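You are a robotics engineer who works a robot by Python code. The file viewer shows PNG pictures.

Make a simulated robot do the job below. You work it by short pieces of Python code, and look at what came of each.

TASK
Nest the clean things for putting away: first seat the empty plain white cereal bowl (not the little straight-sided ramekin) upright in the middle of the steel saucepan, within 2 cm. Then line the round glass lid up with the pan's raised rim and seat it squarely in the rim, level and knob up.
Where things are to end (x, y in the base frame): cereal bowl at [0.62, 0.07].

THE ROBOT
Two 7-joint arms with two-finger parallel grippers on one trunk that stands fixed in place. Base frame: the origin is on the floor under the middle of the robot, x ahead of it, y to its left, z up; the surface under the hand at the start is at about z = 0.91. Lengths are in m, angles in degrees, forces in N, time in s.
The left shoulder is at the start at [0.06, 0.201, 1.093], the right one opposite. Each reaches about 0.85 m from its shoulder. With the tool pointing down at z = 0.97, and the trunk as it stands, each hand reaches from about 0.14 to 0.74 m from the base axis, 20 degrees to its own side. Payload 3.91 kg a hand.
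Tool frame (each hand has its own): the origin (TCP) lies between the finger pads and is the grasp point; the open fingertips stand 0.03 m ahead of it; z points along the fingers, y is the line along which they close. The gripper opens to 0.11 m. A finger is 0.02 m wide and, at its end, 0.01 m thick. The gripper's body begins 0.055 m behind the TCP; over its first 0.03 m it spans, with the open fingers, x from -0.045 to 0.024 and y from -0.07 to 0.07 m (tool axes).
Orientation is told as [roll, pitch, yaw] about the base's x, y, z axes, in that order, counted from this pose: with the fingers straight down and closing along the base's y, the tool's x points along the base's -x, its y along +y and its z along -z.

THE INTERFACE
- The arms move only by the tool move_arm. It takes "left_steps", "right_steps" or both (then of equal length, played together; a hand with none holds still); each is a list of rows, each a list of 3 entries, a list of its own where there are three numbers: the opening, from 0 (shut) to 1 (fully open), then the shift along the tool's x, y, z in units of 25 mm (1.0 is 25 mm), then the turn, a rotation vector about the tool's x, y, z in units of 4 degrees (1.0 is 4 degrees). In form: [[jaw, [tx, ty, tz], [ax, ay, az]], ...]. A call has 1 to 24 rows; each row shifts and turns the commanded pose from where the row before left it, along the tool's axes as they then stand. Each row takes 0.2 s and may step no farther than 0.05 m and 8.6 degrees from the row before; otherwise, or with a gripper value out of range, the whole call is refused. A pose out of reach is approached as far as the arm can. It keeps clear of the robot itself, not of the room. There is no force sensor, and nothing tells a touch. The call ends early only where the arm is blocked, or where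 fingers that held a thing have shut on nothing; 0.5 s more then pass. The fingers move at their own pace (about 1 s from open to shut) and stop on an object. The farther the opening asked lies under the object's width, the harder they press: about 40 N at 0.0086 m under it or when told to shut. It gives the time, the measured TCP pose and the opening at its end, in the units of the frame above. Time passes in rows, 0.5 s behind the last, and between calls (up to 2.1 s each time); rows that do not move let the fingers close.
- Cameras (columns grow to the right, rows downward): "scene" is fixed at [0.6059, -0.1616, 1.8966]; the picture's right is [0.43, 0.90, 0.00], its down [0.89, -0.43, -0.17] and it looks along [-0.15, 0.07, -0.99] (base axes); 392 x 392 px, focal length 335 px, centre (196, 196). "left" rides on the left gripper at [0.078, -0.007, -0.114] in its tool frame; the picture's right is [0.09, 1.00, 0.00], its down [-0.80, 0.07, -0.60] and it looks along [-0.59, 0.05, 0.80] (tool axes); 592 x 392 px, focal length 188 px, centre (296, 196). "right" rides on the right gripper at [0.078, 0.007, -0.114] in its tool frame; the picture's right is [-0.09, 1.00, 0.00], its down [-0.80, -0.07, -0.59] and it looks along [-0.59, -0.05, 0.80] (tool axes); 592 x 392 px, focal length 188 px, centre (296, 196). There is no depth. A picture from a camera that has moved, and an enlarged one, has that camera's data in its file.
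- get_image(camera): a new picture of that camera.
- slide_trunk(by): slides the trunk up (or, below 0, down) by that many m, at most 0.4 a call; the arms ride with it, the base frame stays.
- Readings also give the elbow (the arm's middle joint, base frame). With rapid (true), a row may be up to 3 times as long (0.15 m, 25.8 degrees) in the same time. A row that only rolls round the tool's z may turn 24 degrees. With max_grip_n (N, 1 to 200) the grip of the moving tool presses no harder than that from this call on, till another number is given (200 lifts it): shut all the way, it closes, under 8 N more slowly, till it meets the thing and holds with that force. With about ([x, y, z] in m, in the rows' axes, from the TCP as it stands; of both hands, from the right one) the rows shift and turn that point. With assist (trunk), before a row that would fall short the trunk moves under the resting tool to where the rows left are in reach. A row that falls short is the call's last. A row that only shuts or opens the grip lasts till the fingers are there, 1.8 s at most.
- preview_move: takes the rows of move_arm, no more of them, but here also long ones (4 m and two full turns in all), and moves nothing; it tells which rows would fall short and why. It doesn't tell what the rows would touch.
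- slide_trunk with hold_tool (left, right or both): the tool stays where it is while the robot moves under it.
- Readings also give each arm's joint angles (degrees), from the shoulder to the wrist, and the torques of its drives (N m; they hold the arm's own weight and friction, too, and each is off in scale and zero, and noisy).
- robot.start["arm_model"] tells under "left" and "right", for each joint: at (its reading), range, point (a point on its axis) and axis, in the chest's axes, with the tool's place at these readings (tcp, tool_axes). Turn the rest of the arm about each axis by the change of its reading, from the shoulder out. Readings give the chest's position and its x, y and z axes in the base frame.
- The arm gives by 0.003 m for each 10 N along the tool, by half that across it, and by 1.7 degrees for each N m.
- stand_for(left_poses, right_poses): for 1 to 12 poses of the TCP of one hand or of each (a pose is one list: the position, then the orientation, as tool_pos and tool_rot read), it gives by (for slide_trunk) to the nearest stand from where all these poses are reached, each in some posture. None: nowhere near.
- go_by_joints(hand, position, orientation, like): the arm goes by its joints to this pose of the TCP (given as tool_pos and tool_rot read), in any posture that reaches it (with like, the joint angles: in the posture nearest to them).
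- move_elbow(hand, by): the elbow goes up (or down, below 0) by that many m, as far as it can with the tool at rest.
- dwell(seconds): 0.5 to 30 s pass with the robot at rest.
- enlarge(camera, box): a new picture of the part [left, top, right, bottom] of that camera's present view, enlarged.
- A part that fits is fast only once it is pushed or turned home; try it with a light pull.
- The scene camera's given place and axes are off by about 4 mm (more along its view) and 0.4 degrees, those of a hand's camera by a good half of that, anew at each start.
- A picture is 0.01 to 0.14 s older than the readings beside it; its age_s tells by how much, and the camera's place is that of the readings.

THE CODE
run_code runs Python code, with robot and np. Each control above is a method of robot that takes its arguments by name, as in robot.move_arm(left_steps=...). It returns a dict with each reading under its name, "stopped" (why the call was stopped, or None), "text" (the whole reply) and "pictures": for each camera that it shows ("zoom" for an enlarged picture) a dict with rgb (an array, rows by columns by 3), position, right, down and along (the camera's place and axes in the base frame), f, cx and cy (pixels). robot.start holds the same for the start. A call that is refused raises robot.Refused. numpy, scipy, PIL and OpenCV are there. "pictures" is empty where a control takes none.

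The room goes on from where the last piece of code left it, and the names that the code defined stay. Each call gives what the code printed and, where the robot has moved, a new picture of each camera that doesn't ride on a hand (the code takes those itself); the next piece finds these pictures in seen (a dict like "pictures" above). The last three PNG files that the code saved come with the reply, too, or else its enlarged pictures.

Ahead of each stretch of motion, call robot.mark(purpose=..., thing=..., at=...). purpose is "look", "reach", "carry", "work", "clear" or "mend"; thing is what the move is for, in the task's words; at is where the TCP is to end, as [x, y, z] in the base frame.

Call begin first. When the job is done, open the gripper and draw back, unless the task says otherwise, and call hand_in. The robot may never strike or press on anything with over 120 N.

Request:
begin()

```text
The code runs in /workdir/runs/start0.
time: 0.0
left_tool_pos: [0.3664, 0.0869, 1.2353]
left_tool_rot: [0.0, 0.0, -0.1]
left_grip_width: 0.1098
left_joint angles: [-43.8, 12.4, -8.9, 85.8, -14.5, 93.6, 35.5]
left_joint torques: [-3.64, -5.43, 2.06, -6.06, 0.05, 0.11, -0.05]
left_elbow: [0.1128, 0.2704, 1.4217]
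right_tool_pos: [0.4041, -0.1894, 1.1641]
right_tool_rot: [0.0, 0.2, 0.1]
right_grip_width: 0.11
right_joint angles: [-11.8, 9.6, 6.5, 94.8, -20.3, 82.6, 22.1]
right_joint torques: [-2.41, -8.77, 3.33, -4.39, 0.08, -0.12, -0.02]
right_elbow: [0.1133, -0.3056, 1.4108]
trunk travel left (down, up): [-0.537, 0.053]
chest position: [0.0021, -0.0008, 1.0923]
chest axes: [[1.0, -0.0002, -0.0013], [0.0002, 1.0, 0.0002], [0.0013, -0.0002, 1.0]]
at 0 s; pictures: scene
```

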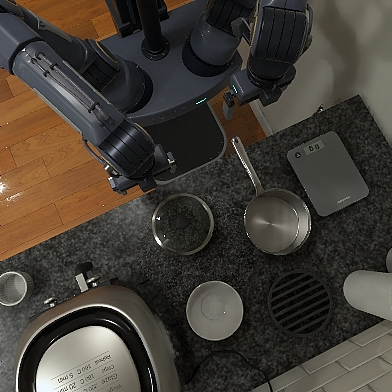

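```python
from PIL import Image
import json
print(robot.start.keys())
print(robot.start['arm_model'])
def info(p): return {k:(np.round(v,4).tolist() if k!='rgb' else v.shape) for k,v in p.items()}
print(info(robot.start['pictures']['scene']))
P={}
for c in ['left','right']:
    r=robot.get_image(camera=c); P[c+'0']=r['pictures'][c]; print(info(P[c+'0']))
    Image.fromarray(P[c+'0']['rgb']).resize((1184,784),Image.LANCZOS).save(c+'0.png')
r=robot.enlarge(camera='scene',box=[130,130,350,350]); P['z0']=r['pictures']['zoom']; print(info(P['z0']))
Image.fromarray(P['z0']['rgb']).save('z0.png')
```

```text
dict_keys(['stopped', 'text', 'time', 'left_tool_pos', 'left_tool_rot', 'left_grip_width', 'left_joint angles', 'left_joint torques', 'left_elbow', 'right_tool_pos', 'right_tool_rot', 'right_grip_width', 'right_joint angles', 'right_joint torques', 'right_elbow', 'trunk travel left (down, up)', 'chest position', 'chest axes', 'pictures', 'arm_model'])
{'left': {'at': [-43.82, 12.37, -8.85, 85.77, -14.47, 93.63, 35.51], 'range': [[-129.0, 129.0], [-84.0, 118.0], [-147.0, 147.0], [2.0, 152.0], [-164.0, 164.0], [-115.0, 115.0], [-172.0, 172.0]], 'point': [[0.0587, 0.1464, -0.1509], [0.0585, 0.2017, 0.0003], [0.0741, 0.2215, 0.0985], [0.1103, 0.2679, 0.3276], [0.1914, 0.21, 0.3341], [0.3637, 0.0869, 0.3479], [0.3638, 0.0869, 0.2779]], 'axis': [[-0.0013, 0.3431, 0.9393], [0.6927, 0.6777, -0.2466], [-0.1532, -0.1959, -0.9686], [0.576, 0.7787, -0.2486], [-0.8121, 0.58, -0.065], [0.5812, 0.8138, 0.0008], [-0.0017, 0.0003, 1.0]], 'slides': [False, False, False, False, False, False, False], 'tcp': [0.3641, 0.0869, 0.1429], 'tool_axes': [[-1.0, 0.0003, -0.0017], [0.0003, 1.0, -0.0003], [0.0017, -0.0003, -1.0]]}, 'right': {'at': [-11.76, 9.59, 6.47, 94.82, -20.25, 82.63, 22.07], 'range':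 [[-129.0, 129.0], [-84.0, 118.0], [-147.0, 147.0], [2.0, 152.0], [-164.0, 164.0], [-115.0, 115.0], [-172.0, 172.0]], 'point': [[0.0587, -0.146, -0.1508], [0.0585, -0.2012, 0.0003], [0.0749, -0.2322, 0.0955], [0.1132, -0.3046, 0.3175], [0.205, -0.2674, 0.3048], [0.4001, -0.1884, 0.2779], [0.4002, -0.1884, 0.2079]], 'axis': [[0.0013, 0.3427, -0.9395], [-0.2043, 0.9197, 0.3352], [0.1619, -0.306, 0.9382], [-0.3118, 0.8861, 0.3428], [0.9194, 0.3725, -0.1267], [-0.3756, 0.9268, -0.0006], [0.0016, 0.0, -1.0]], 'slides': [False, False, False, False, False, False, False], 'tcp': [0.4004, -0.1883, 0.0729], 'tool_axes': [[-1.0, 0.0002, -0.0016], [0.0002, 1.0, 0.0], [0.0016, 0.0, -1.0]]}}
{'position': [0.6059, -0.1616, 1.8966], 'right': [0.4348, 0.9005, 0.0], 'down': [0.8874, -0.4285, -0.1703], 'along': [-0.1534, 0.0741, -0.9854], 'f': 334.8, 'cx': 196.0, 'cy': 196.0, 'age_s': 0.046, 'rgb': (392, 392, 3)}
{'position': [0.2903, 0.078, 1.3491], 'right': [-0.0884, 0.9961, 0.001], 'down': [0.8014, 0.0705, 0.5941], 'along': [0.5917, 0.0534, -0.8044], 'f': 188.2, 'cx': 296.0, 'cy': 196.0, 'age_s': 0.034, 'rgb': (392, 592, 3)}
{'position': [0.3241, -0.1822, 1.2787], 'right': [0.0874, 0.9962, 0.0004], 'down': [0.8006, -0.0705, 0.5951], 'along': [0.5929, -0.0518, -0.8036], 'f': 188.2, 'cx': 296.0, 'cy': 196.0, 'age_s': 0.032, 'rgb': (392, 592, 3)}
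{'position': [0.6059, -0.1616, 1.8966], 'right': [0.4348, 0.9005, 0.0], 'down': [0.8874, -0.4285, -0.1703], 'along': [-0.1534, 0.0741, -0.9854], 'f': 596.6, 'cx': 117.6, 'cy': 117.6, 'age_s': 0.046, 'rgb': (392, 392, 3)}
at 0 s; pictures: left0.png, right0.png, z0.png
```

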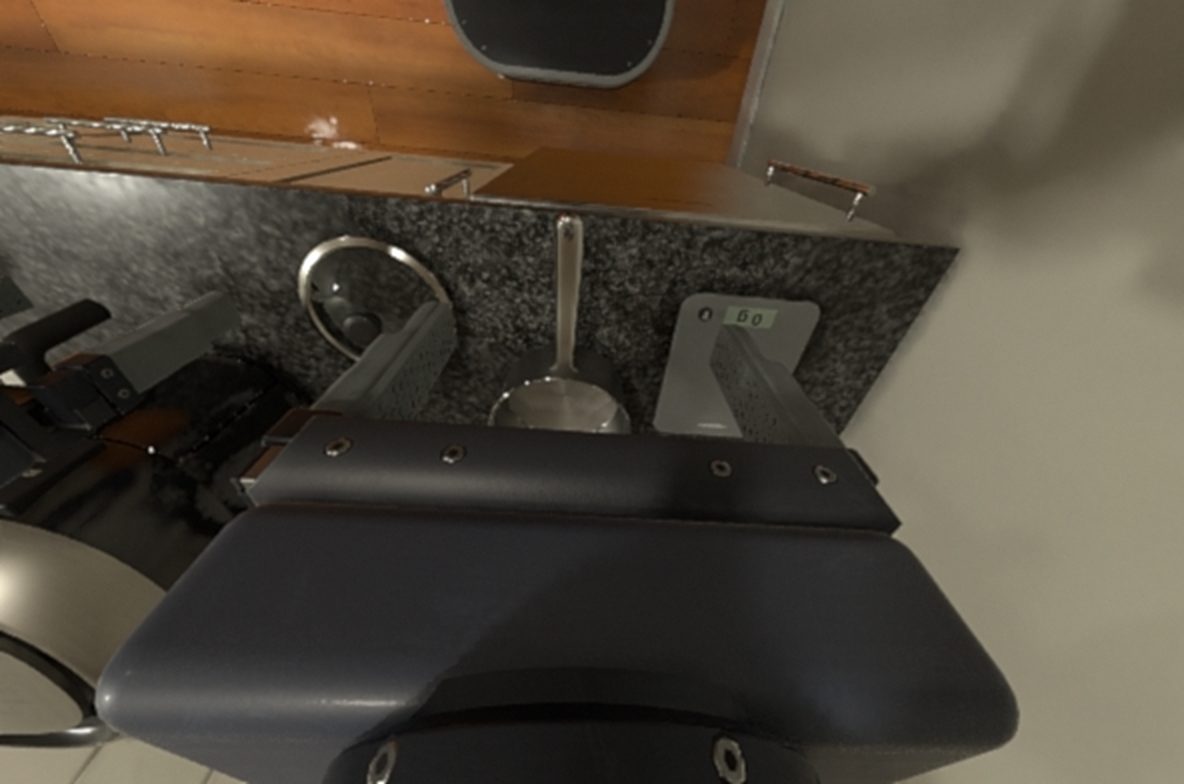

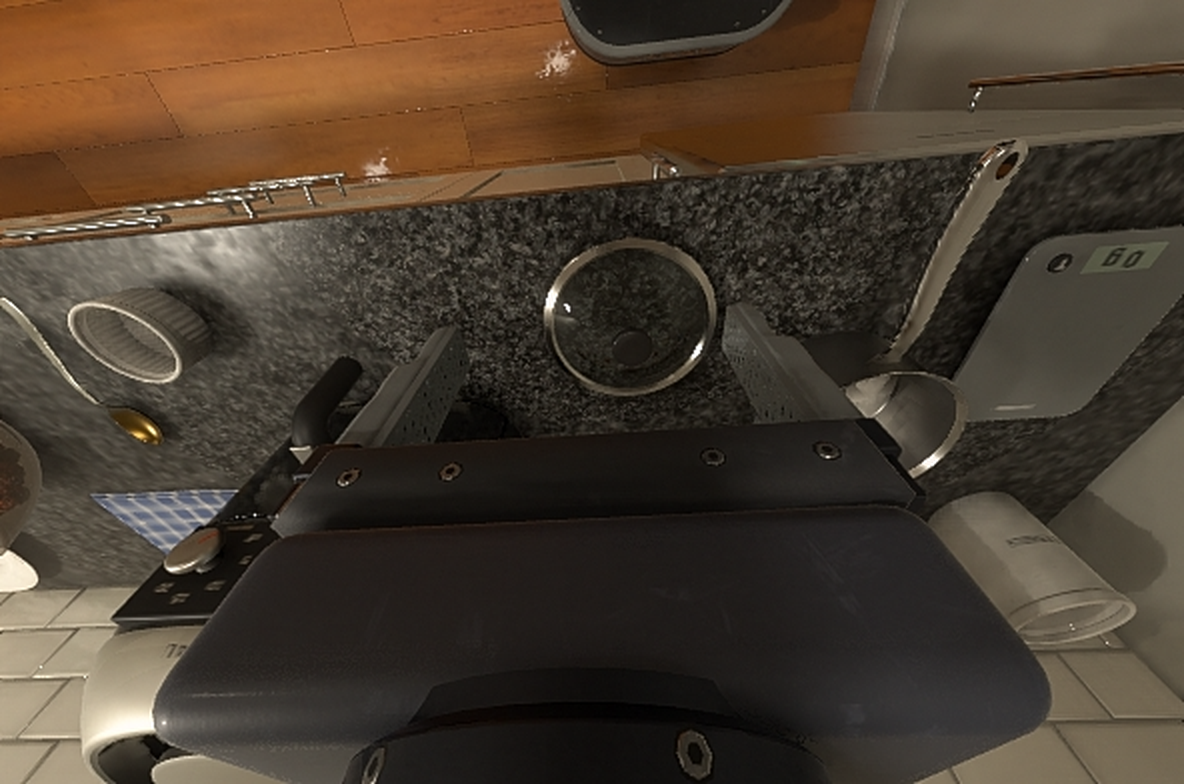

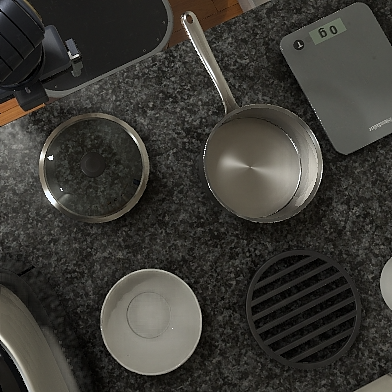

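```python
def zoom(cam,box,name,scale=2):
    r=robot.enlarge(camera=cam,box=box); p=r['pictures']['zoom']; P[name]=p
    im=Image.fromarray(p['rgb']); im.resize((im.width*scale,im.height*scale),Image.LANCZOS).save(name+'.png'); print(name,info(p)); return p
zoom('scene',[175,270,255,350],'zb');zoom('scene',[237,182,317,262],'zp');zoom('scene',[143,184,223,264],'zl')
```

```text
zb {'position': [0.6059, -0.1616, 1.8966], 'right': [0.4348, 0.9005, 0.0], 'down': [0.8874, -0.4285, -0.1703], 'along': [-0.1534, 0.0741, -0.9854], 'f': 1640.5, 'cx': 102.9, 'cy': -362.6, 'age_s': 0.046, 'rgb': (392, 392, 3)}
zp {'position': [0.6059, -0.1616, 1.8966], 'right': [0.4348, 0.9005, 0.0], 'down': [0.8874, -0.4285, -0.1703], 'along': [-0.1534, 0.0741, -0.9854], 'f': 1640.5, 'cx': -200.9, 'cy': 68.6, 'age_s': 0.046, 'rgb': (392, 392, 3)}
zl {'position': [0.6059, -0.1616, 1.8966], 'right': [0.4348, 0.9005, 0.0], 'down': [0.8874, -0.4285, -0.1703], 'along': [-0.1534, 0.0741, -0.9854], 'f': 1640.5, 'cx': 259.7, 'cy': 58.8, 'age_s': 0.046, 'rgb': (392, 392, 3)}
at 0 s; pictures: zb.png, zp.png, zl.png
```

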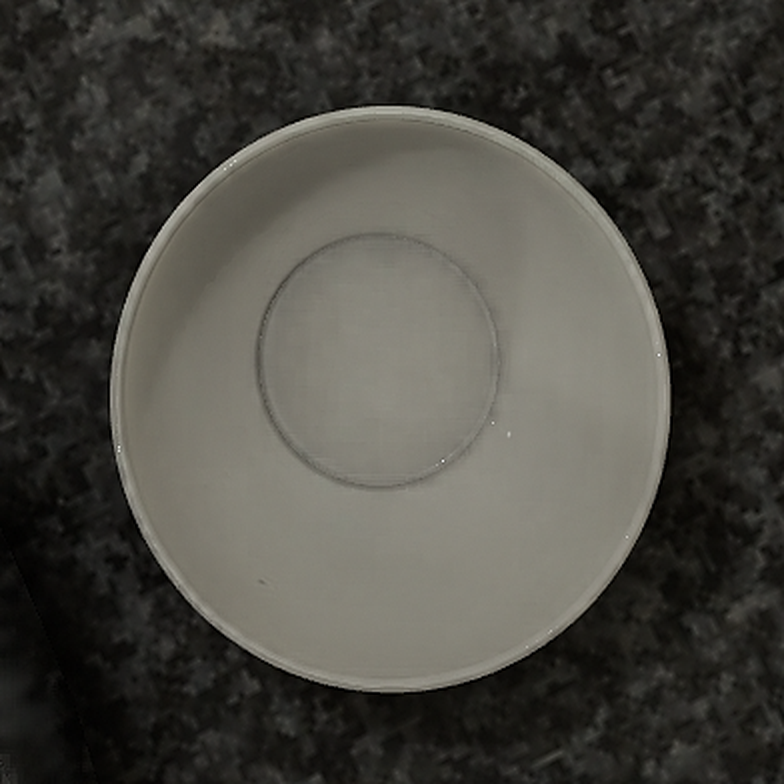

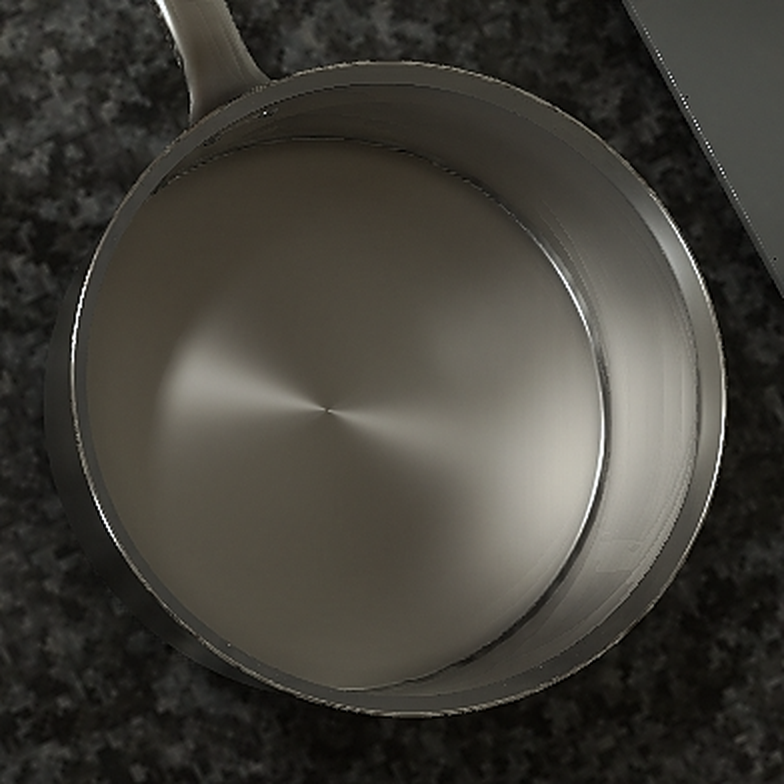

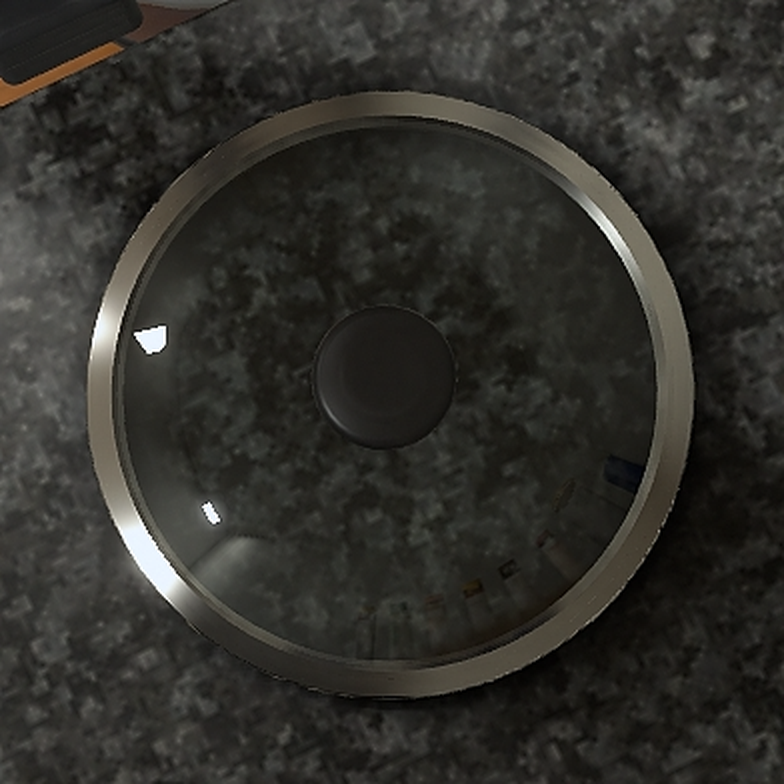

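```python
zoom('right',[260,105,370,215],'rl');zoom('right',[390,150,500,260],'rp');zoom('left',[230,150,330,230],'lp')
```

```text
rl {'position': [0.3241, -0.1822, 1.2787], 'right': [0.0874, 0.9962, 0.0004], 'down': [0.8006, -0.0705, 0.5951], 'along': [0.5929, -0.0518, -0.8036], 'f': 670.5, 'cx': 228.3, 'cy': 324.3, 'age_s': 0.032, 'rgb': (392, 592, 3)}
rp {'position': [0.3241, -0.1822, 1.2787], 'right': [0.0874, 0.9962, 0.0004], 'down': [0.8006, -0.0705, 0.5951], 'along': [0.5929, -0.0518, -0.8036], 'f': 670.5, 'cx': -235.0, 'cy': 163.9, 'age_s': 0.032, 'rgb': (392, 592, 3)}
lp {'position': [0.2903, 0.078, 1.3491], 'right': [-0.0884, 0.9961, 0.001], 'down': [0.8014, 0.0705, 0.5941], 'along': [0.5917, 0.0534, -0.8044], 'f': 922.0, 'cx': 374.4, 'cy': 225.4, 'age_s': 0.034, 'rgb': (392, 592, 3)}
at 0 s; pictures: rl.png, rp.png, lp.png
```

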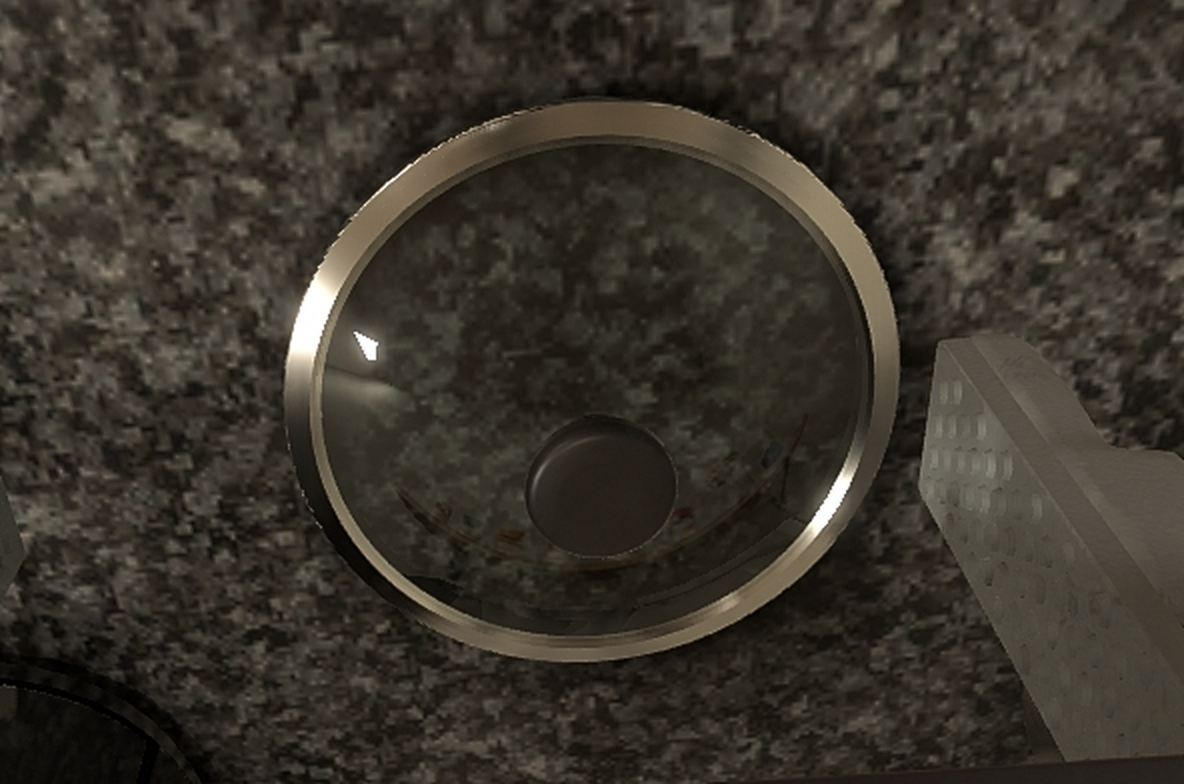

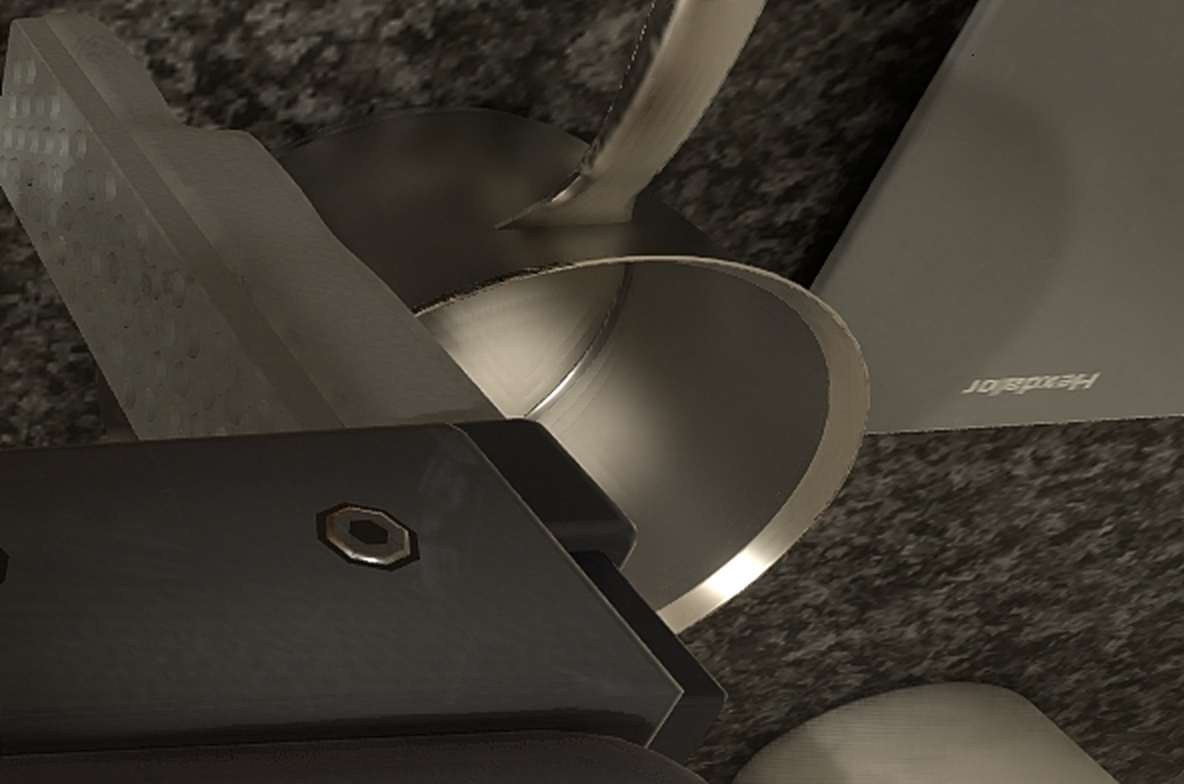

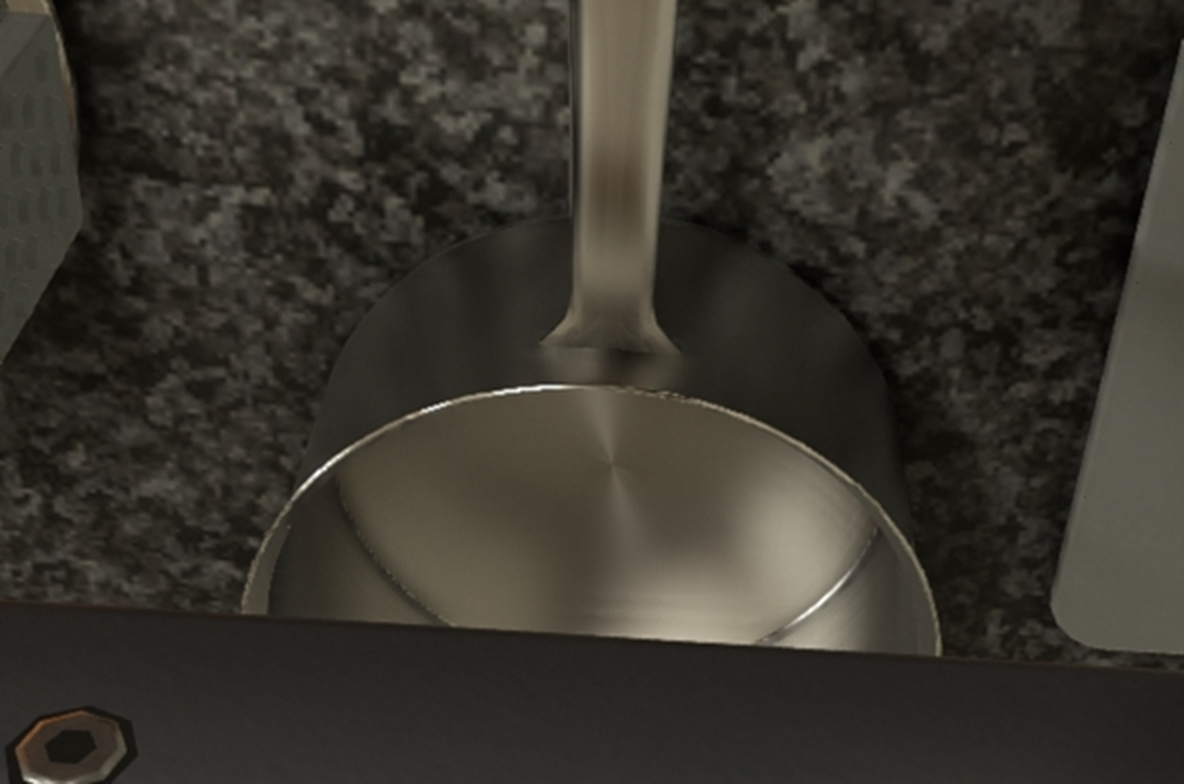

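```python
zoom('left',[140,105,240,195],'ll');zoom('scene',[196,196,392,392],'s1');zoom('scene',[0,196,196,392],'s2')
```

```text
ll {'position': [0.2903, 0.078, 1.3491], 'right': [-0.0884, 0.9961, 0.001], 'down': [0.8014, 0.0705, 0.5941], 'along': [0.5917, 0.0534, -0.8044], 'f': 819.5, 'cx': 757.7, 'cy': 396.4, 'age_s': 0.034, 'rgb': (392, 592, 3)}
s1 {'position': [0.6059, -0.1616, 1.8966], 'right': [0.4348, 0.9005, 0.0], 'down': [0.8874, -0.4285, -0.1703], 'along': [-0.1534, 0.0741, -0.9854], 'f': 669.6, 'cx': 0.0, 'cy': 0.0, 'age_s': 0.046, 'rgb': (392, 392, 3)}
s2 {'position': [0.6059, -0.1616, 1.8966], 'right': [0.4348, 0.9005, 0.0], 'down': [0.8874, -0.4285, -0.1703], 'along': [-0.1534, 0.0741, -0.9854], 'f': 669.6, 'cx': 392.0, 'cy': 0.0, 'age_s': 0.046, 'rgb': (392, 392, 3)}
at 0 s; pictures: ll.png, s1.png, s2.png
```

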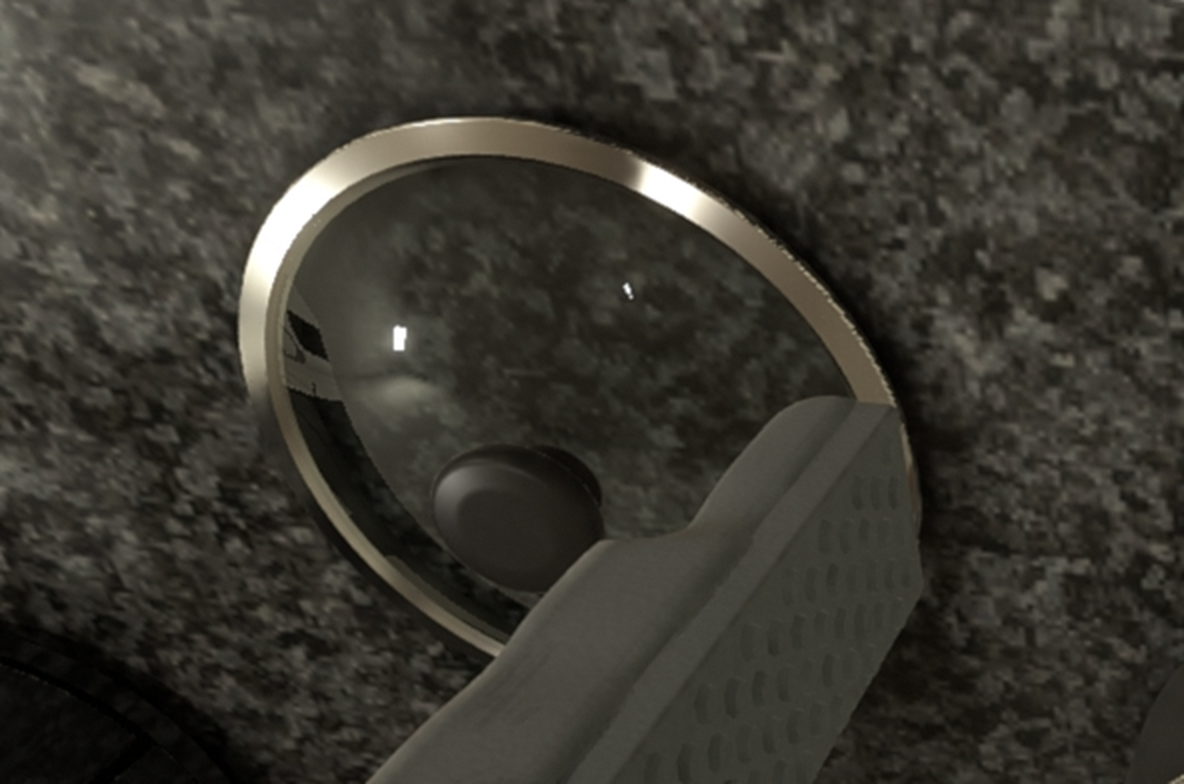

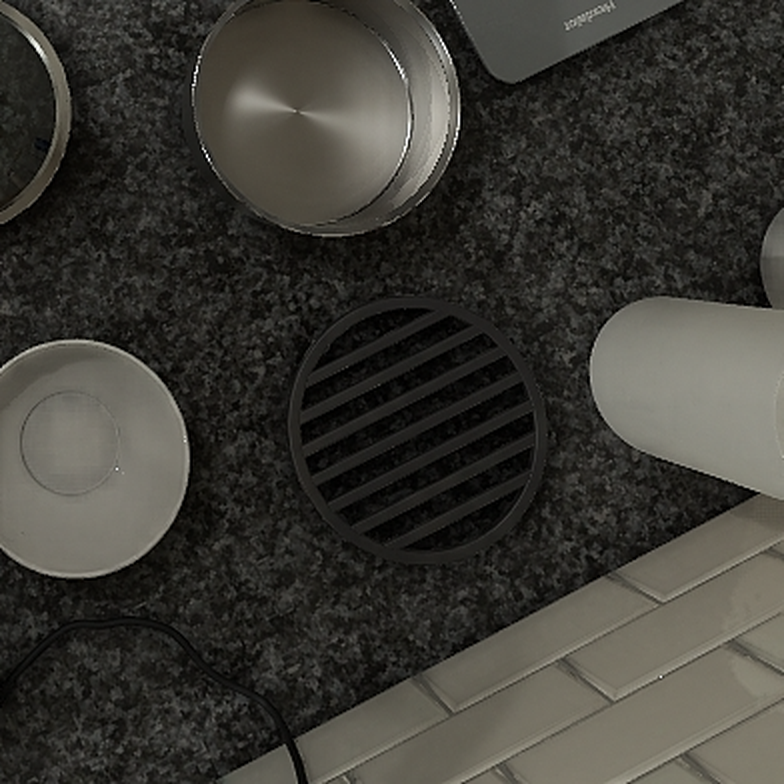

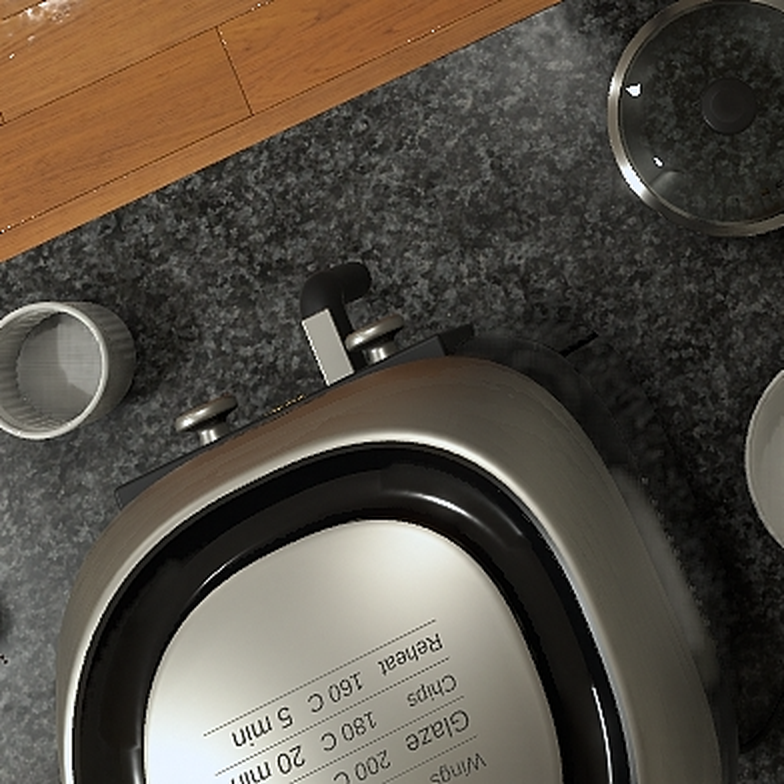

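```python
from scipy.optimize import least_squares
from scipy.spatial.transform import Rotation as R
from scipy import ndimage as ni
import cv2
def ray(p,u,v,s=2):
    u=u/s; v=v/s
    d=np.array(p['along'])+np.array(p['right'])*(u-p['cx'])/p['f']+np.array(p['down'])*(v-p['cy'])/p['f']
    return np.array(p['position']),d/np.linalg.norm(d)
def onz(p,u,v,z,s=2):
    o,d=ray(p,u,v,s); return o+d*(z-o[2])/d[2]
def proj(p,X,s=2):
    X=np.atleast_2d(X)-np.array(p['position'])
    w=X@np.array(p['along'])
    return np.c_[(X@np.array(p['right']))/w*p['f']+p['cx'],(X@np.array(p['down']))/w*p['f']+p['cy']]*s
def tri(obs):
    A=np.zeros((3,3));b=np.zeros(3)
    for n,u,v in obs:
        o,d=ray(P[n],u,v); M=np.eye(3)-np.outer(d,d);A+=M;b+=M@o
    X=np.linalg.solve(A,b)
    res=[np.linalg.norm(np.cross(X-ray(P[n],u,v)[0],ray(P[n],u,v)[1])) for n,u,v in obs]
    return X.round(4),np.round(res,4)
def fitc(obs,x0,z=None):
    def f(x):
        zz=x[3] if z is None else z
        return [np.linalg.norm(onz(P[n],u,v,zz)[:2]-x[:2])-x[2] for n,pts in obs.items() for u,v in pts]
    s=least_squares(f,x0 if z is None else x0[:3]); return s.x.round(4),np.abs(s.fun).max().round(4)
print('pan floor',tri([('zp',328,410),('lp',613,466)]))
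panobs={'zp':[(400,61),(726,390),(400,717),(71,380),(660,192),(110,540),(600,645),(190,130)],
 'rp':[(660,256),(869,400),(760,568),(680,630),(520,270),(420,313),(800,285)],
 'lp':[(570,384),(243,610),(941,650),(300,487),(860,485),(440,403),(700,400)]}
print('pan rim',fitc(panobs,[.62,.07,.09,1.0]))
lidobs={'zl':[(390,91),(694,395),(390,697),(87,395),(175,180),(605,610)],'rl':[(600,100),(899,370),(585,662),(285,400)],'ll':[(480,117),(239,335),(900,410),(500,660)]}
print('lid rim',fitc(lidobs,[.5,-.16,.09,.92]))
print('knob',tri([('zl',385,377),('rl',602,489),('ll',515,520)]))
kobs={'zl':[(385,305),(457,377),(385,449),(313,377)],'rl':[(527,492),(678,485),(602,558)],'ll':[(432,505),(530,592)]}
print('knob',fitc(kobs,[.5,-.16,.02,.96]))
bobs={'zb':[(390,105),(671,400),(392,692),(110,400)]}
for z in [.95,.96,.97,.98,.99]: print(z,fitc(bobs,[.75,-.2,.08,1],z))
for z in [.915,.92,.925]: print(z,fitc({'zb':[(378,234),(499,362),(378,489),(257,362)]},[.75,-.2,.04,1],z))
```

```text
pan floor (array([0.6217, 0.0703, 0.9131]), array([0.0031, 0.0031]))
pan rim (array([0.6212, 0.0709, 0.0904, 1.0015]), np.float64(0.0042))
lid rim (array([ 0.5099, -0.1598,  0.0902,  0.9195]), np.float64(0.004))
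knob (array([ 0.5089, -0.16  ,  0.9638]), array([0.003 , 0.0022, 0.003 ]))
knob (array([ 0.51  , -0.1595,  0.0207,  0.9645]), np.float64(0.0033))
0.95 (array([ 0.7636, -0.181 ,  0.0776]), np.float64(0.0001))
0.96 (array([ 0.7619, -0.1808,  0.0768]), np.float64(0.0001))
0.97 (array([ 0.7603, -0.1806,  0.076 ]), np.float64(0.0001))
0.98 (array([ 0.7586, -0.1804,  0.0752]), np.float64(0.0001))
0.99 (array([ 0.7569, -0.1802,  0.0744]), np.float64(0.0001))
0.915 (array([ 0.7596, -0.1809,  0.0349]), np.float64(0.0002))
0.92 (array([ 0.7588, -0.1808,  0.0348]), np.float64(0.0002))
0.925 (array([ 0.758 , -0.1807,  0.0346]), np.float64(0.0002))
at 0 s; pictures: none, as the robot has not moved
```

```python
zoom('left',[0,130,150,260],'lf');zoom('right',[340,140,460,230],'rf1');zoom('right',[140,150,260,240],'rf2')
```

```text
lf {'position': [0.2903, 0.078, 1.3491], 'right': [-0.0884, 0.9961, 0.001], 'down': [0.8014, 0.0705, 0.5941], 'along': [0.5917, 0.0534, -0.8044], 'f': 567.4, 'cx': 892.6, 'cy': 199.0, 'age_s': 0.034, 'rgb': (392, 592, 3)}
rf1 {'position': [0.3241, -0.1822, 1.2787], 'right': [0.0874, 0.9962, 0.0004], 'down': [0.8006, -0.0705, 0.5951], 'along': [0.5929, -0.0518, -0.8036], 'f': 819.5, 'cx': -157.0, 'cy': 243.9, 'age_s': 0.032, 'rgb': (392, 592, 3)}
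rf2 {'position': [0.3241, -0.1822, 1.2787], 'right': [0.0874, 0.9962, 0.0004], 'down': [0.8006, -0.0705, 0.5951], 'along': [0.5929, -0.0518, -0.8036], 'f': 819.5, 'cx': 714.1, 'cy': 200.4, 'age_s': 0.032, 'rgb': (392, 592, 3)}
at 0 s; pictures: lf.png, rf1.png, rf2.png
```

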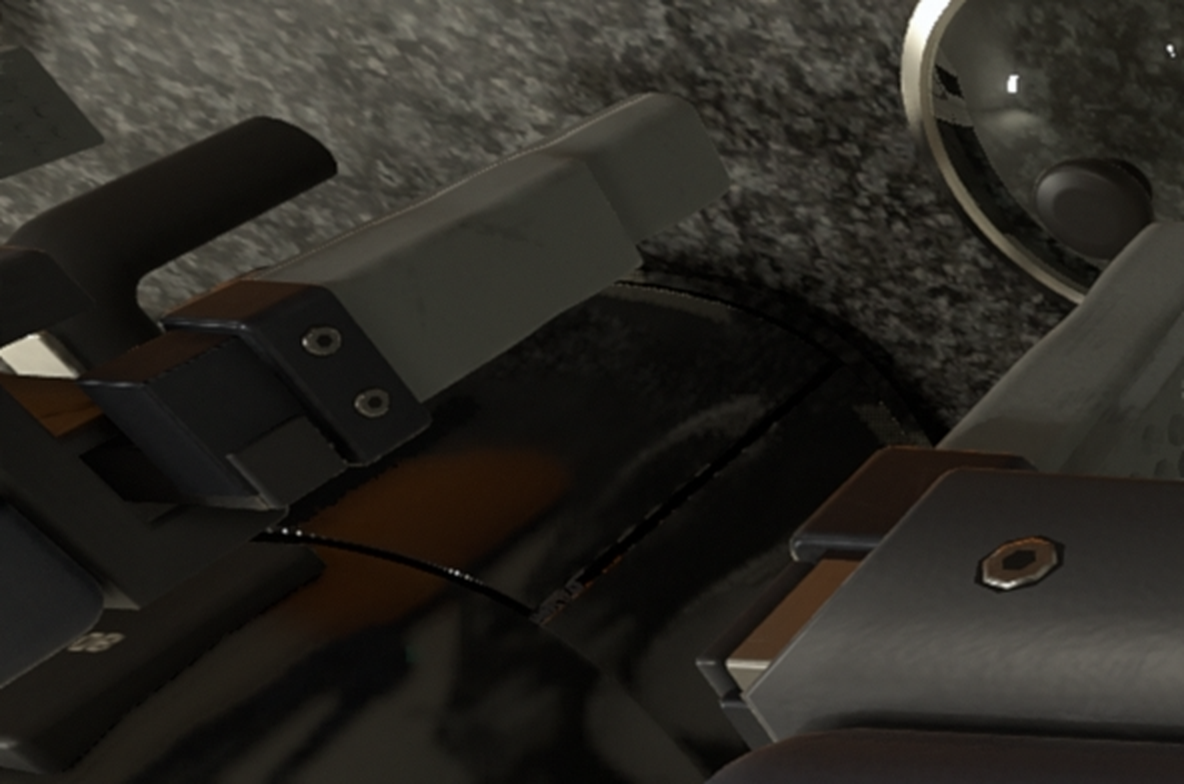

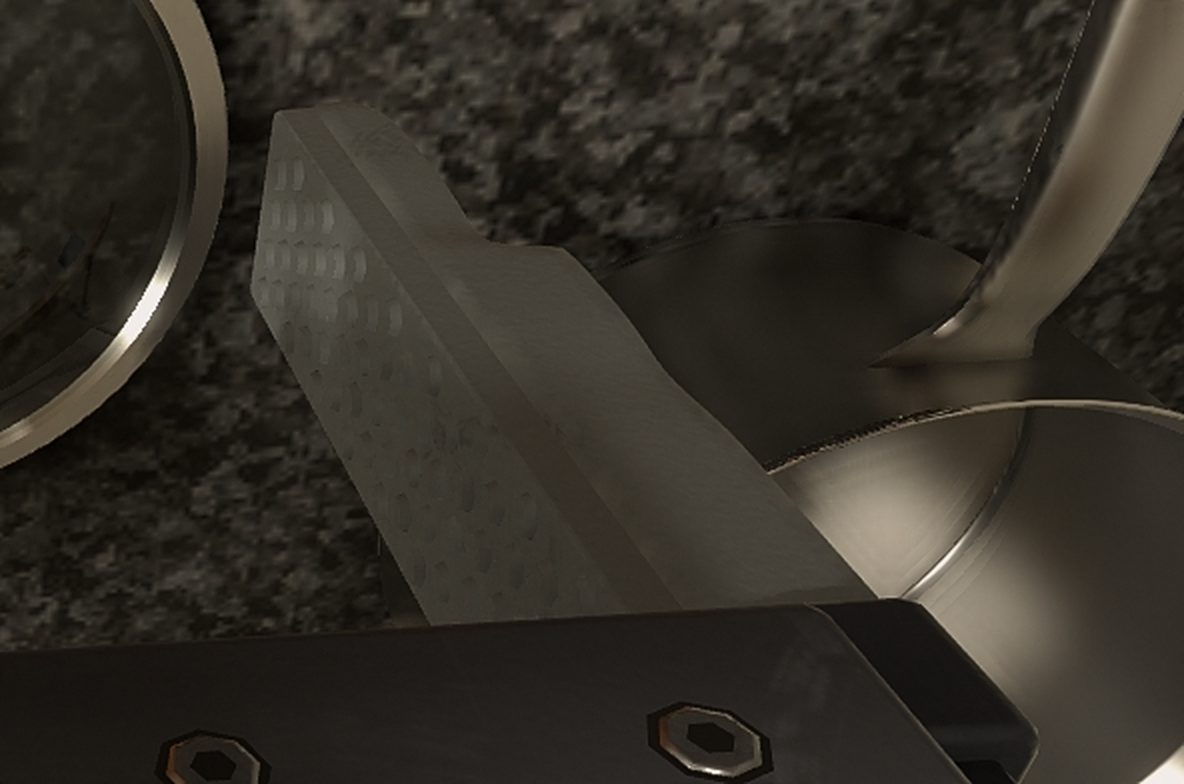

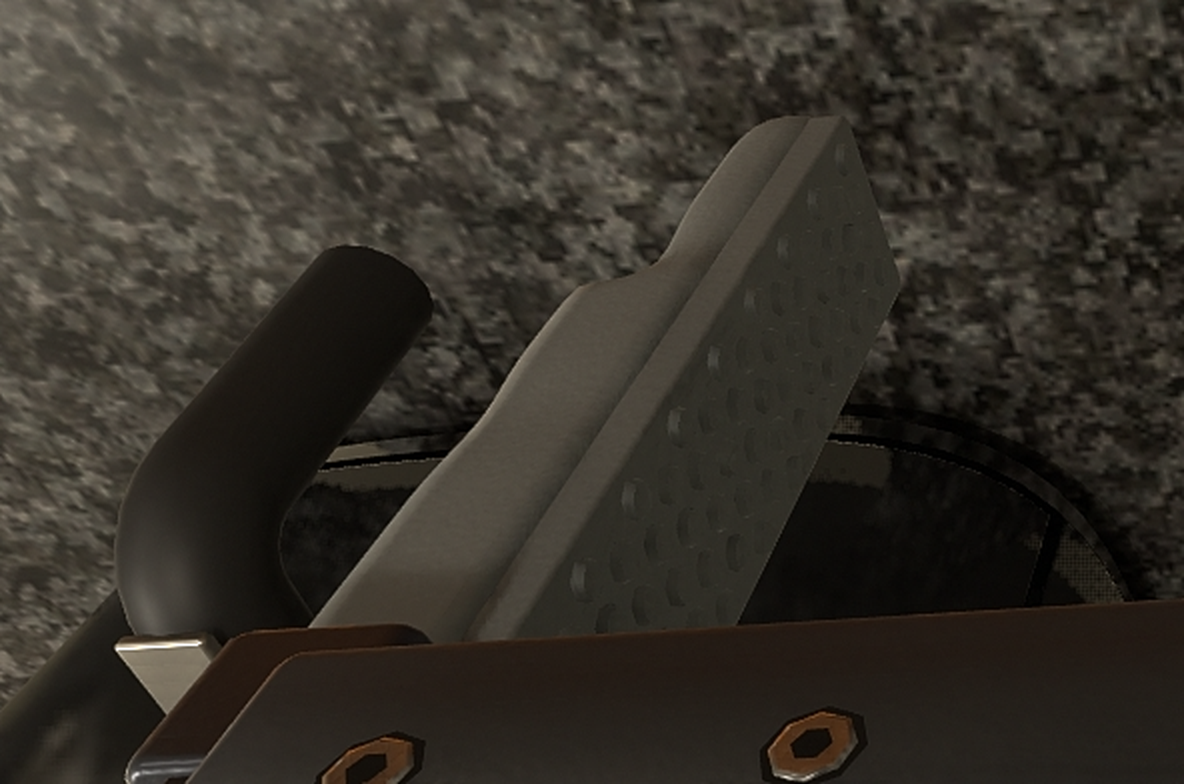

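```python
R0=np.diag([-1.,1,-1])
def Rt(rpy): return R.from_euler('xyz',rpy,degrees=True).as_matrix()@R0
def rpy(M): return R.from_matrix(M@R0.T).as_euler('xyz',degrees=True)
S=robot.start
def toolray(n,u,v,pos,rot):
    o,d=ray(P[n],u,v); M=Rt(rot); return M.T@(o-np.array(pos)),M.T@d
def tp(n,u,v,ax,val):
    o,d=toolray(n,u,v,S['right_tool_pos'],S['right_tool_rot']); return (o+d*(val-o[ax])/d[ax]).round(4)
print('inner',[tp('rf1',u,v,1,.055) for u,v in [(276,113),(252,295),(684,608),(428,622),(480,355)]])
print('inner',[tp('rf2',u,v,1,-.055) for u,v in [(843,117),(898,280),(510,638),(738,622)]])
for u,v in [(322,108),(372,107),(420,150),(470,230),(500,243),(565,249),(610,300),(660,365),(770,475),(875,596)]: print(tp('rf1',u,v,0,.010))
for u,v in [(810,116),(770,119),(735,150),(660,258),(580,288),(520,360),(470,435),(400,515),(312,622)]: print(tp('rf2',u,v,0,.010))
# handle
print('handle hole',tri([('left0',569,233),('right0',1008,165),('z0',189*2,19*2)]))
```

```text
inner [array([0.0145, 0.055 , 0.0244]), array([-0.0043,  0.055 ,  0.0243]), array([ 0.0188,  0.055 , -0.0485]), array([-0.0048,  0.055 , -0.0229]), array([ 0.0176,  0.055 , -0.0213])]
inner [array([ 0.0134, -0.055 ,  0.0282]), array([-0.0053, -0.055 ,  0.0283]), array([ 0.014 , -0.055 , -0.0425]), array([-0.0057, -0.055 , -0.021 ])]
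[0.01   0.0627 0.0343]
[0.01   0.0672 0.0336]
[0.01   0.0683 0.0238]
[0.01   0.0671 0.0086]
[0.01   0.0685 0.0061]
[0.01   0.073  0.0043]
[ 0.01    0.073  -0.0039]
[ 0.01    0.0724 -0.0132]
[ 0.01    0.0732 -0.0268]
[ 0.01    0.073  -0.0391]
[ 0.01   -0.0618  0.0363]
[ 0.01   -0.066   0.0364]
[ 0.01   -0.0675  0.03  ]
[ 0.01   -0.0673  0.0098]
[ 0.01   -0.0728  0.0057]
[ 0.01   -0.0733 -0.0051]
[ 0.01   -0.0727 -0.0151]
[ 0.01   -0.0734 -0.0244]
[ 0.01   -0.0738 -0.0353]
handle hole (array([0.3738, 0.0693, 1.0107]), array([0.0033, 0.002 , 0.0039]))
at 0 s; pictures: none, as the robot has not moved
```

```python
def rect(p,x0,x1,y0,y1,z=.91,res=.001):
    xs=np.arange(x0,x1,res);ys=np.arange(y0,y1,res)
    X,Y=np.meshgrid(xs,ys,indexing='ij')
    uv=proj(p,np.c_[X.ravel(),Y.ravel(),np.full(X.size,z)],1)-.5
    g=p['rgb'].astype(np.float32).mean(2)
    return ni.map_coordinates(g,[uv[:,1],uv[:,0]],order=1,cval=np.nan).reshape(X.shape)
def look(cam,X,half,base=None):
    p=base or robot.get_image(camera=cam)['pictures'][cam]
    u,v=proj(p,X,1)[0]; H,W=p['rgb'].shape[:2]
    u=int(np.clip(u,half,W-half));v=int(np.clip(v,half,H-half))
    return robot.enlarge(camera=cam,box=[u-half,v-half,u+half,v+half])['pictures']['zoom']
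def match(pa,pb,x,y,h=.018,m=.016,z=.91):
    a=rect(pa,x-h,x+h,y-h,y+h,z,.0005);b=rect(pb,x-h-m,x+h+m,y-h-m,y+h+m,z,.0005)
    if np.isnan(a).any() or np.isnan(b).any(): return None
    hp=lambda i:(ni.gaussian_filter(i,1.5)-ni.gaussian_filter(i,12)).astype(np.float32)
    c=cv2.matchTemplate(hp(b),hp(a),cv2.TM_CCOEFF_NORMED)
    i,j=np.unravel_index(c.argmax(),c.shape)
    if min(i,j)==0 or i==c.shape[0]-1 or j==c.shape[1]-1: return None
    sp=lambda l,mm,r:(l-r)/(2*(l-2*mm+r))
    return c.max(),(i+sp(c[i-1,j],c[i,j],c[i+1,j]))*.0005-m,(j+sp(c[i,j-1],c[i,j],c[i,j+1]))*.0005-m
sc=S['pictures']['scene']
SZ={}
def sz(x,y):
    k=(round(x,3),round(y,3))
    if k not in SZ: SZ[k]=look('scene',[x,y,.91],33,sc)
    return SZ[k]
M=[]
def collect(cam,pts,pos,rot,thr=.6):
    base=robot.get_image(camera=cam)['pictures'][cam]
    for x,y in pts:
        u,v=proj(base,[x,y,.91],1)[0]
        if not(15<u<577 and 15<v<377): continue
        d=(np.array([x,y,.91])-base['position'])@np.array(base['along'])
        if d<.05: continue
        pb=look(cam,[x,y,.91],int(np.clip(188*.08/d,33,120)),base); pa=sz(x,y)
        r=match(pa,pb,x,y)
        if r and r[0]>thr:
            print(cam,x,y,np.round(r,4))
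            da=np.array([x,y,.91])-pa['position'];db=np.array([x+r[1],y+r[2],.91])-pb['position']
            M.append((cam,da/np.linalg.norm(da),np.array(pb['position']),db/np.linalg.norm(db),Rt(rot)))
pts=[(.43,-.03),(.43,.02),(.48,-.03),(.5,.0),(.45,-.3),(.5,-.3),(.55,-.3),(.45,-.38),(.45,-.5),(.63,-.2),(.64,-.13),(.62,-.25),(.44,.14),(.5,.14),(.42,.25),(.43,.38),(.58,-.04),(.65,-.05),(.7,.22),(.55,.17),(.72,.28)]
for c in ['left','right']: collect(c,pts,S[c+'_tool_pos'],S[c+'_tool_rot'])
Image.fromarray(sc['rgb']).save('sc.png')
```

```text
left 0.43 -0.03 [ 0.9766 -0.0022 -0.0063]
left 0.43 0.02 [ 0.9734 -0.0025 -0.0067]
left 0.48 -0.03 [ 0.977  -0.0026 -0.0059]
left 0.5 0.0 [ 0.9818 -0.003  -0.0059]
left 0.45 -0.3 [ 9.648e-01 -2.000e-04 -4.600e-03]
left 0.5 -0.3 [ 9.678e-01 -5.000e-04 -4.100e-03]
left 0.55 -0.3 [ 9.608e-01 -8.000e-04 -3.800e-03]
left 0.45 -0.38 [ 9.654e-01  5.000e-04 -4.100e-03]
left 0.44 0.14 [ 0.9745 -0.0037 -0.0075]
left 0.5 0.14 [ 0.9812 -0.0042 -0.007 ]
left 0.42 0.25 [ 0.9686 -0.0043 -0.0086]
left 0.43 0.38 [ 0.9554 -0.0055 -0.0097]
left 0.58 -0.04 [ 0.971  -0.0033 -0.005 ]
left 0.65 -0.05 [ 0.9248 -0.0038 -0.0043]
right 0.43 -0.03 [ 0.9823 -0.0031 -0.001 ]
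right 0.43 0.02 [ 0.9769 -0.0031 -0.0012]
right 0.48 -0.03 [ 9.76e-01 -3.40e-03 -9.00e-04]
right 0.5 0.0 [ 9.82e-01 -3.50e-03 -9.00e-04]
right 0.45 -0.3 [ 9.697e-01 -3.200e-03  8.000e-04]
right 0.5 -0.3 [ 9.723e-01 -3.600e-03  9.000e-04]
right 0.55 -0.3 [ 9.718e-01 -4.000e-03  9.000e-04]
right 0.45 -0.38 [ 0.9718 -0.0032  0.0017]
right 0.45 -0.5 [ 0.9561 -0.0031  0.0033]
right 0.63 -0.2 [ 9.586e-01 -4.300e-03  4.000e-04]
right 0.64 -0.13 [ 9.801e-01 -4.300e-03 -1.000e-04]
right 0.62 -0.25 [ 9.789e-01 -4.400e-03  6.000e-04]
right 0.42 0.25 [ 0.9661 -0.0032 -0.0013]
right 0.58 -0.04 [ 0.6055 -0.0036 -0.0007]
right 0.65 -0.05 [ 9.781e-01 -4.200e-03 -3.000e-04]
at 0 s; pictures: sc.png
```

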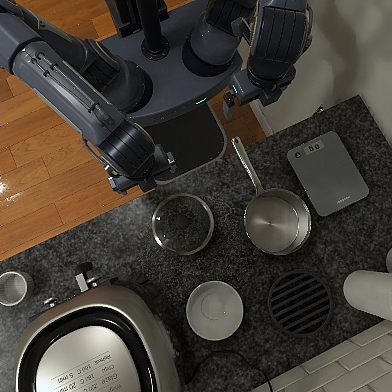

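```python
zoom('left',[330,150,450,240],'lf1');zoom('left',[130,140,250,230],'lf2')
```

```text
lf1 {'position': [0.2903, 0.078, 1.3491], 'right': [-0.0884, 0.9961, 0.001], 'down': [0.8014, 0.0705, 0.5941], 'along': [0.5917, 0.0534, -0.8044], 'f': 819.5, 'cx': -113.4, 'cy': 200.4, 'age_s': 0.034, 'rgb': (392, 592, 3)}
lf2 {'position': [0.2903, 0.078, 1.3491], 'right': [-0.0884, 0.9961, 0.001], 'down': [0.8014, 0.0705, 0.5941], 'along': [0.5917, 0.0534, -0.8044], 'f': 819.5, 'cx': 757.7, 'cy': 243.9, 'age_s': 0.034, 'rgb': (392, 592, 3)}
at 0 s; pictures: lf1.png, lf2.png
```

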